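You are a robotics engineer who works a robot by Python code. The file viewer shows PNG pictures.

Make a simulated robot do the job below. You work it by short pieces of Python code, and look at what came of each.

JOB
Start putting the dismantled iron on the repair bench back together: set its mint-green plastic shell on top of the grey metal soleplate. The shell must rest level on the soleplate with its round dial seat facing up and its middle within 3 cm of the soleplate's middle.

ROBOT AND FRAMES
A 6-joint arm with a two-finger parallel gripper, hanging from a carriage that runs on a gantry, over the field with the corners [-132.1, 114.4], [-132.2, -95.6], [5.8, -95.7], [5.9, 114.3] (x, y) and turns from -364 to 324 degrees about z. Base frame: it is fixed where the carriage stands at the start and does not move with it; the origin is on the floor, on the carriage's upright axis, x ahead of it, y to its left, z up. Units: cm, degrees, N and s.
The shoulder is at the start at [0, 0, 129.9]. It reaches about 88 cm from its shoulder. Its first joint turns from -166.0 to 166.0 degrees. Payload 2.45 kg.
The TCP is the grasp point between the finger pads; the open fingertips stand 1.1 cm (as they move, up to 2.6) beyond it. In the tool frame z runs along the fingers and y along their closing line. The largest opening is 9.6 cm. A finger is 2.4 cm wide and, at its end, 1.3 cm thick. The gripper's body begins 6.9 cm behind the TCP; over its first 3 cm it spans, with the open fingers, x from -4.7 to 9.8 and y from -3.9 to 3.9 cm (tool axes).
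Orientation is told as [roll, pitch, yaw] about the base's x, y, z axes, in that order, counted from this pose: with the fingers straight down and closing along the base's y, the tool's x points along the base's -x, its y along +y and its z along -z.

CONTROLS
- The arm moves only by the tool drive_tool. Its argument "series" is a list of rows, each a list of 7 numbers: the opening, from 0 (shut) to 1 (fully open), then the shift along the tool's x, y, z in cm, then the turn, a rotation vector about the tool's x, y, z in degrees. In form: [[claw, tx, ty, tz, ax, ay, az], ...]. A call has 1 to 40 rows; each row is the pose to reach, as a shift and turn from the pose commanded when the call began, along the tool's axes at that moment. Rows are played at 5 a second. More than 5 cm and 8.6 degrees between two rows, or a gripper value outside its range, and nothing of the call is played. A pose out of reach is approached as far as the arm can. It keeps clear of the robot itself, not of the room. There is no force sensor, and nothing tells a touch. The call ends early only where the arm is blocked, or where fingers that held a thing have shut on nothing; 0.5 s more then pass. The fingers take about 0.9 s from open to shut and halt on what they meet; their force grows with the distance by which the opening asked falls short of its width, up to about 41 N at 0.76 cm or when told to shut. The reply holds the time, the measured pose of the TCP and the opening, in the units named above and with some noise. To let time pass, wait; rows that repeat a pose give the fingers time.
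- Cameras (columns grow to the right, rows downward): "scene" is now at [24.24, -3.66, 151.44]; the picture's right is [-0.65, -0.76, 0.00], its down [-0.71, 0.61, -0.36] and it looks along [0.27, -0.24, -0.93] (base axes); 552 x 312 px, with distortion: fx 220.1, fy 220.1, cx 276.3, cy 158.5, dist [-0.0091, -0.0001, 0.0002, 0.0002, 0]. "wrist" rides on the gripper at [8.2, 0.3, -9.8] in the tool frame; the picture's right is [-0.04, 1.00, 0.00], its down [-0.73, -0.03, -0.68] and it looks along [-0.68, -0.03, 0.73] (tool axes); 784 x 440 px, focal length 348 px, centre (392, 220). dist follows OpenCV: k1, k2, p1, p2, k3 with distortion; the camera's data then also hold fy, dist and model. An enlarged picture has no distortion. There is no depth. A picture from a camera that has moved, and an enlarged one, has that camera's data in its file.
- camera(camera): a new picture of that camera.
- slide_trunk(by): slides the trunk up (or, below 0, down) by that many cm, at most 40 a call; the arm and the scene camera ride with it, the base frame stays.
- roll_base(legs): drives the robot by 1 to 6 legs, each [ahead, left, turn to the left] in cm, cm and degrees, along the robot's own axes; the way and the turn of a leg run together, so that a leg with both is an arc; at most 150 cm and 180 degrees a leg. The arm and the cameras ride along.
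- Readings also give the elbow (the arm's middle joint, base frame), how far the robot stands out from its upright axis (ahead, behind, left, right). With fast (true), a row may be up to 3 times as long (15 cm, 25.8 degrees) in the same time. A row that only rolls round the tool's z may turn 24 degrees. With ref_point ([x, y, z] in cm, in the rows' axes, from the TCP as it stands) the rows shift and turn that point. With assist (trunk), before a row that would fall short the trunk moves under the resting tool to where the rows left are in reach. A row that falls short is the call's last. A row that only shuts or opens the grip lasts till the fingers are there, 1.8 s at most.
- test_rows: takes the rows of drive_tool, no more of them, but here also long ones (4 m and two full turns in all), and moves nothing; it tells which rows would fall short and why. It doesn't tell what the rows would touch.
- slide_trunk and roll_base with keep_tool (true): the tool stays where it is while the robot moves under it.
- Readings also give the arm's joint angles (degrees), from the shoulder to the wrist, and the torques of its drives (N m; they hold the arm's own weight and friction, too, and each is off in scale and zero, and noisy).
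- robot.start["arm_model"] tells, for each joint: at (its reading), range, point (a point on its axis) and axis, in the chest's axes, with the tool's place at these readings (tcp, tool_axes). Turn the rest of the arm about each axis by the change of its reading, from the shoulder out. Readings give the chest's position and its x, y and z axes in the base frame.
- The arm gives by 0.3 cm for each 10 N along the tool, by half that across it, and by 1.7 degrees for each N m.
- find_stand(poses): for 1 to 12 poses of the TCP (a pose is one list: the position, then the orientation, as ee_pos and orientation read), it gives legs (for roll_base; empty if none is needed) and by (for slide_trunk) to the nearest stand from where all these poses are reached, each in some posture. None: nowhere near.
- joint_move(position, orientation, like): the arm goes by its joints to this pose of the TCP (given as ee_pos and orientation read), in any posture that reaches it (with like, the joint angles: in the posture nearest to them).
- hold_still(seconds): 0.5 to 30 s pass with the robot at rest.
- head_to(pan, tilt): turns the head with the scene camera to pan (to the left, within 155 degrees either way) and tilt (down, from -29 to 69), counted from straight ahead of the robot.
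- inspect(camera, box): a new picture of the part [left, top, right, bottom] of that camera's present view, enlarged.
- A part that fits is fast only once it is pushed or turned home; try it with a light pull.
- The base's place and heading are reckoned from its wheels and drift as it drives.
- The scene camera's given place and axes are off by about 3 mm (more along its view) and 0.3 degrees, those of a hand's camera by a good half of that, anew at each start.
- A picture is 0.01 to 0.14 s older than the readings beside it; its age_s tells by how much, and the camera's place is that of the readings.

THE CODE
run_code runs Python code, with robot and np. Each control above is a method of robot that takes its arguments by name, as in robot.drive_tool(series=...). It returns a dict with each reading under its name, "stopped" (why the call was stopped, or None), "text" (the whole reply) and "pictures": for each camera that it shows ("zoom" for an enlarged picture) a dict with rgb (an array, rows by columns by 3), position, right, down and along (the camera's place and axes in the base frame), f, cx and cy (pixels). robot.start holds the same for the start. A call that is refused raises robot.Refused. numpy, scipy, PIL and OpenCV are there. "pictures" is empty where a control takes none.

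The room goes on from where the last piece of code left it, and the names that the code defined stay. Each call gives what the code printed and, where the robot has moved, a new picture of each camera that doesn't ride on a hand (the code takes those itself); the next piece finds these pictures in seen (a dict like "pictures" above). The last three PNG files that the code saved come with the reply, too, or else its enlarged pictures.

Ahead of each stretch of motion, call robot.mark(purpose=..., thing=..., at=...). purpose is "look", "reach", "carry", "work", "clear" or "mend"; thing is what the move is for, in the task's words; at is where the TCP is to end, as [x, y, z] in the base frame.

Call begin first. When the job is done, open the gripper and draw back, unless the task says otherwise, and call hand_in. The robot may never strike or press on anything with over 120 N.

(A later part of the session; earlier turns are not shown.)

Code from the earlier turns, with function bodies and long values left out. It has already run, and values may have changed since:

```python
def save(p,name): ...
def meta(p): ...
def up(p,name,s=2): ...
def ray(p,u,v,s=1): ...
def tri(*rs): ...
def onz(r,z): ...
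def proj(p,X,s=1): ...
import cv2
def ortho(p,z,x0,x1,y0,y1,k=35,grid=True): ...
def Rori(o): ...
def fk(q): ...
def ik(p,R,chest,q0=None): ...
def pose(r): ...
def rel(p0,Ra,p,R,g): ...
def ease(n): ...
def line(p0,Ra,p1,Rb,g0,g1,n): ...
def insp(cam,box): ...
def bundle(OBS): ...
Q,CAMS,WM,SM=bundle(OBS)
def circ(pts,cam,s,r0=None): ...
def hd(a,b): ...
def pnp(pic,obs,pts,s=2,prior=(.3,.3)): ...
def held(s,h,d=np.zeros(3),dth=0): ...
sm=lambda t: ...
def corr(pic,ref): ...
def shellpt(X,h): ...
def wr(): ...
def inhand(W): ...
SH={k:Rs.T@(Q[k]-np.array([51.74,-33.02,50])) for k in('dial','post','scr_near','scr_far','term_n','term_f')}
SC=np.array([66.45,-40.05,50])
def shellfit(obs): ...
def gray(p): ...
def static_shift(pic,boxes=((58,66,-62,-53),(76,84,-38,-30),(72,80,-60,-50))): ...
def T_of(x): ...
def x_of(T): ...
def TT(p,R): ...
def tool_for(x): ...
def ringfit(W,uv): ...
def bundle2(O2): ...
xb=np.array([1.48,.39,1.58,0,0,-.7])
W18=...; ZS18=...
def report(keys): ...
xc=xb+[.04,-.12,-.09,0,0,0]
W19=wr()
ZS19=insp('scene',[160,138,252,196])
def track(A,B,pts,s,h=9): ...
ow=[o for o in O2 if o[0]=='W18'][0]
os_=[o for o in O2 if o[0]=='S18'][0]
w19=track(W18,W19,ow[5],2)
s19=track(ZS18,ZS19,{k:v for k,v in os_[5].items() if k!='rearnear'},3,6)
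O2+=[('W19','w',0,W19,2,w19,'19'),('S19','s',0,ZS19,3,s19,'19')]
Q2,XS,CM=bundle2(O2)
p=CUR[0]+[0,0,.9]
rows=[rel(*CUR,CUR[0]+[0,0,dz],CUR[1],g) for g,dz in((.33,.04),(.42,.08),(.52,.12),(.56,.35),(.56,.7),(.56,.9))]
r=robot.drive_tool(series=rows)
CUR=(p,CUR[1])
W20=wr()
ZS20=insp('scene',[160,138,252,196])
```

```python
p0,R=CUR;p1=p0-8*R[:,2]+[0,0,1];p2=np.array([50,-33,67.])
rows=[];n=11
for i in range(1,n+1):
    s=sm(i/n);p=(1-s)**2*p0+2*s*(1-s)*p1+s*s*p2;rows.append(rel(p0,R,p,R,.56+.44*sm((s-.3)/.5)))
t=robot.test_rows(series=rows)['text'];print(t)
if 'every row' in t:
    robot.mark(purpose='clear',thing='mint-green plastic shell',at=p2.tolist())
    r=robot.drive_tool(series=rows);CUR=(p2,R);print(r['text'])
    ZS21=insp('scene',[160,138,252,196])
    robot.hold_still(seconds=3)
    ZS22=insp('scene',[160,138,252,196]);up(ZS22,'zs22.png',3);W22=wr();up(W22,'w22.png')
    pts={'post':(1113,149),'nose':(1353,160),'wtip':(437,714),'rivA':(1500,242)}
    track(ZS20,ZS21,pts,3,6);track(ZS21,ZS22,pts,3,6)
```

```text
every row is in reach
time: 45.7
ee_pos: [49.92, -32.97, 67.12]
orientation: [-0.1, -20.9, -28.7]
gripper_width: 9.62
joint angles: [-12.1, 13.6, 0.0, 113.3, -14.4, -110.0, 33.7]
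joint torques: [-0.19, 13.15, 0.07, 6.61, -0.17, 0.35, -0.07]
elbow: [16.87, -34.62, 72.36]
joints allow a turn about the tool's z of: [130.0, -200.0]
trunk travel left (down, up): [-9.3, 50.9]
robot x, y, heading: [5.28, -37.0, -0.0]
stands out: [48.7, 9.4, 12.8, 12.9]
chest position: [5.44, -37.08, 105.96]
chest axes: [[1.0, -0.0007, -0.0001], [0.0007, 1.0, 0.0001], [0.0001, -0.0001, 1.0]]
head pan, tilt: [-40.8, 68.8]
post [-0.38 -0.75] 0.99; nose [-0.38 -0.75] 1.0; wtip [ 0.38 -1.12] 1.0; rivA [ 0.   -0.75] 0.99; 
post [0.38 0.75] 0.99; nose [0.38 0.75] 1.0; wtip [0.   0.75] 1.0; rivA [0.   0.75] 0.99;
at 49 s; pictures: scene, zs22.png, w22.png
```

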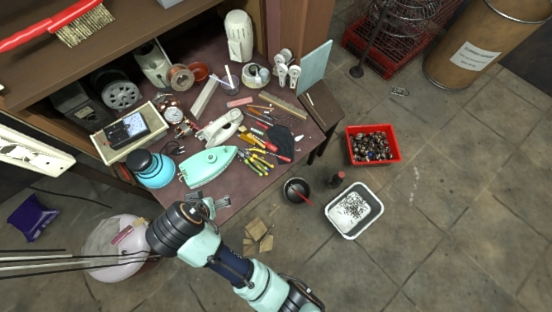

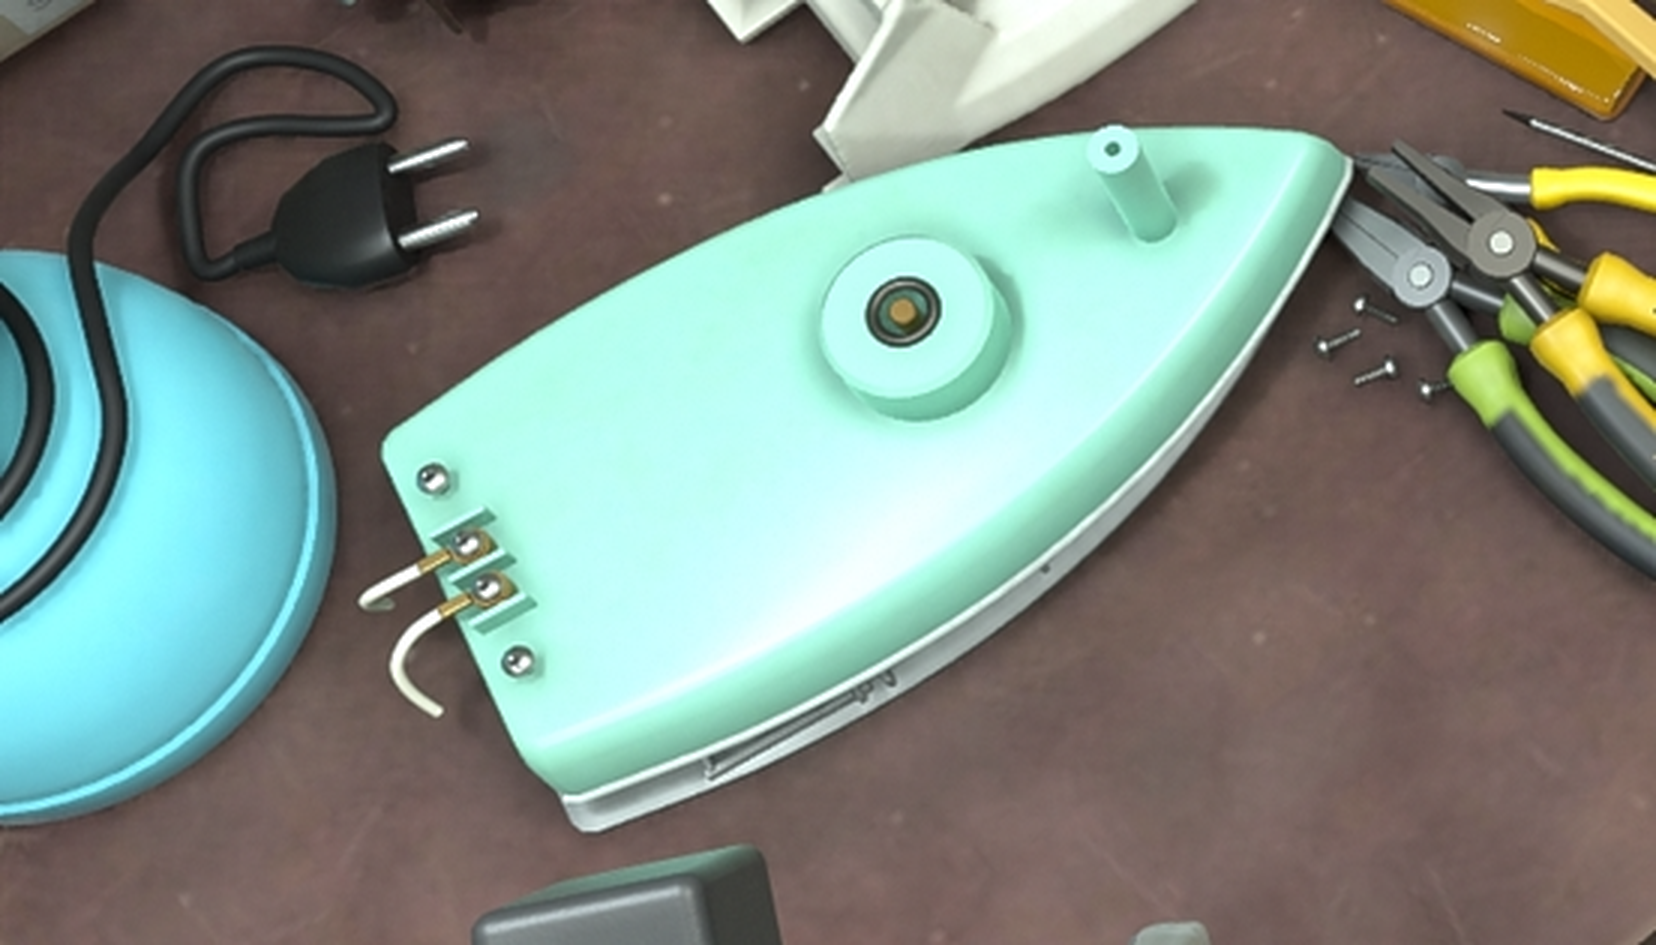

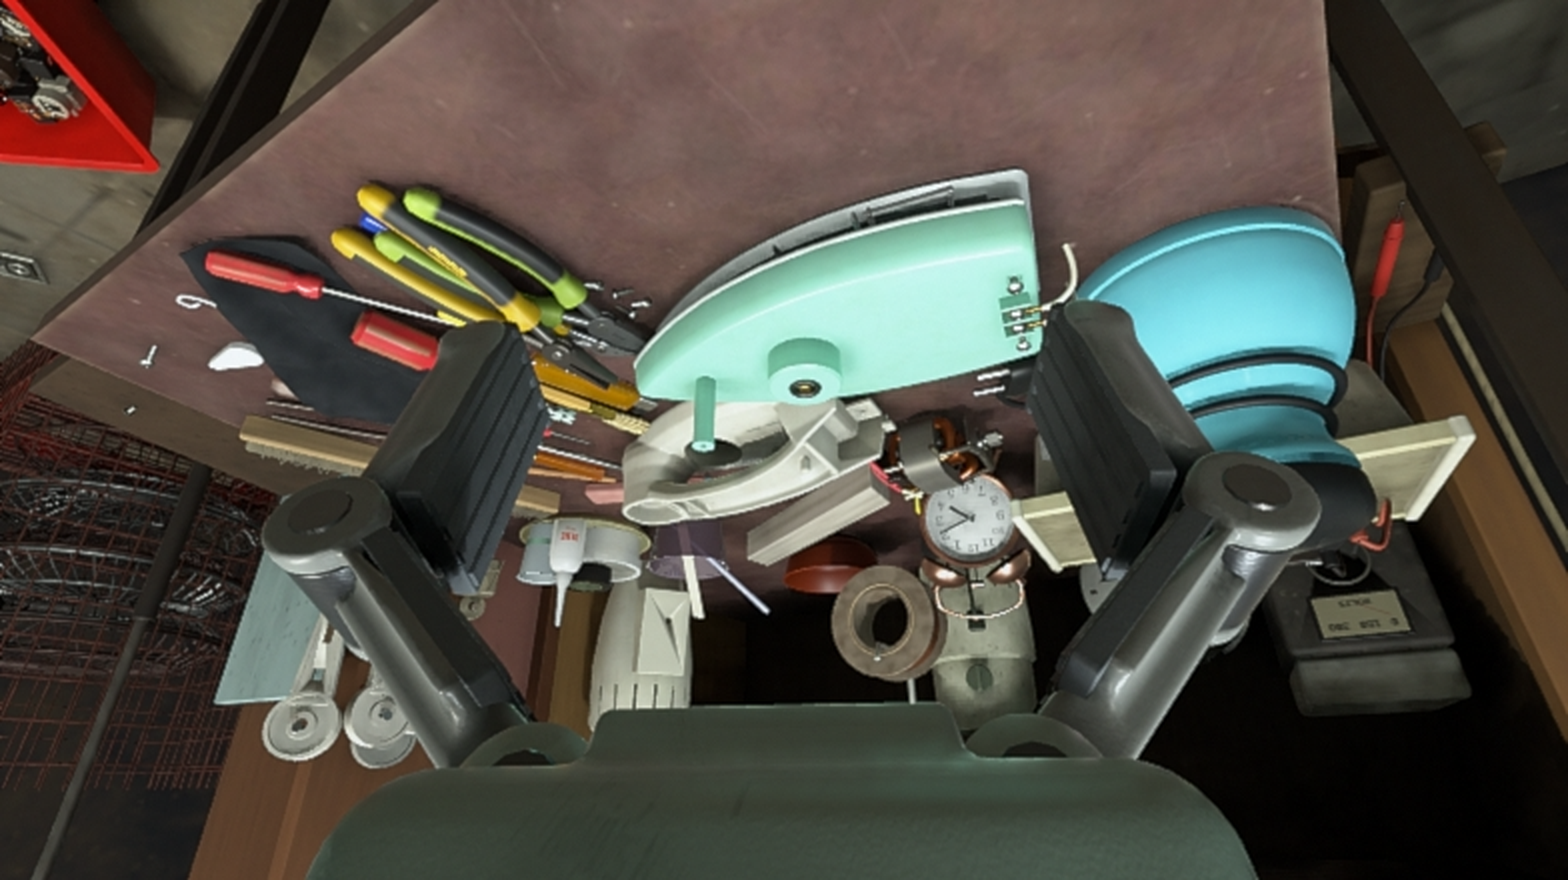

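```python
O2.append(('S22','s',0,ZS22,3,{'post':(1113,149),'nose':(1353,160),'wtip':(437,714),'dial':(903,311),'scr_near':(517,661),'term_n':(486,587),'term_f':(466,543),'scr_far':(432,478),'rivA':(1500,242),'rivB':(1420,274)},'22'))
O2.append(('W22','w',0,W22,2,{'post':(704,445),'dial':(805,389),'scr_near':(1015,288),'term_n':(1018,315),'term_f':(1020,329),'scr_far':(1023,346),'spot':(1102,253),'hpin':(806,467)},'22'))
O2[-1][5].pop('spot')
Q2,XS,CM=bundle2(O2);report(['19','22'])
T=T_of(XS['22']);mid=(T@np.r_[Q2['dial'][0]-.57,Q2['dial'][1],1,1])[:3];sm_=SC+(Q2['therm']-Q['therm'])
print('tilt',np.degrees(np.arccos(T[2,2])),'offset',np.linalg.norm((mid-sm_)[:2]))
```

```text
cost 176.75772249877545 525 wm [ 0.07  0.08  0.09  0.04 -0.04 -0.17] sm [-0.13 -0.06  0.22  0.05 -0.35 -0.2 ] f% [0.07 0.12]
19 [ 1.46  0.33  1.62 -0.22  0.29 -0.57] brass rel [-2.77  0.12  1.69]
22 [ 1.5   0.29  1.67 -1.14 -0.33 -0.72] brass rel [-2.79  0.12  1.68]
tilt 1.1875981685592372 offset 1.0332196841805719
at 49 s; pictures: none, as the robot has not moved
```

Request:
hand_in()

```text
Handed in.
```

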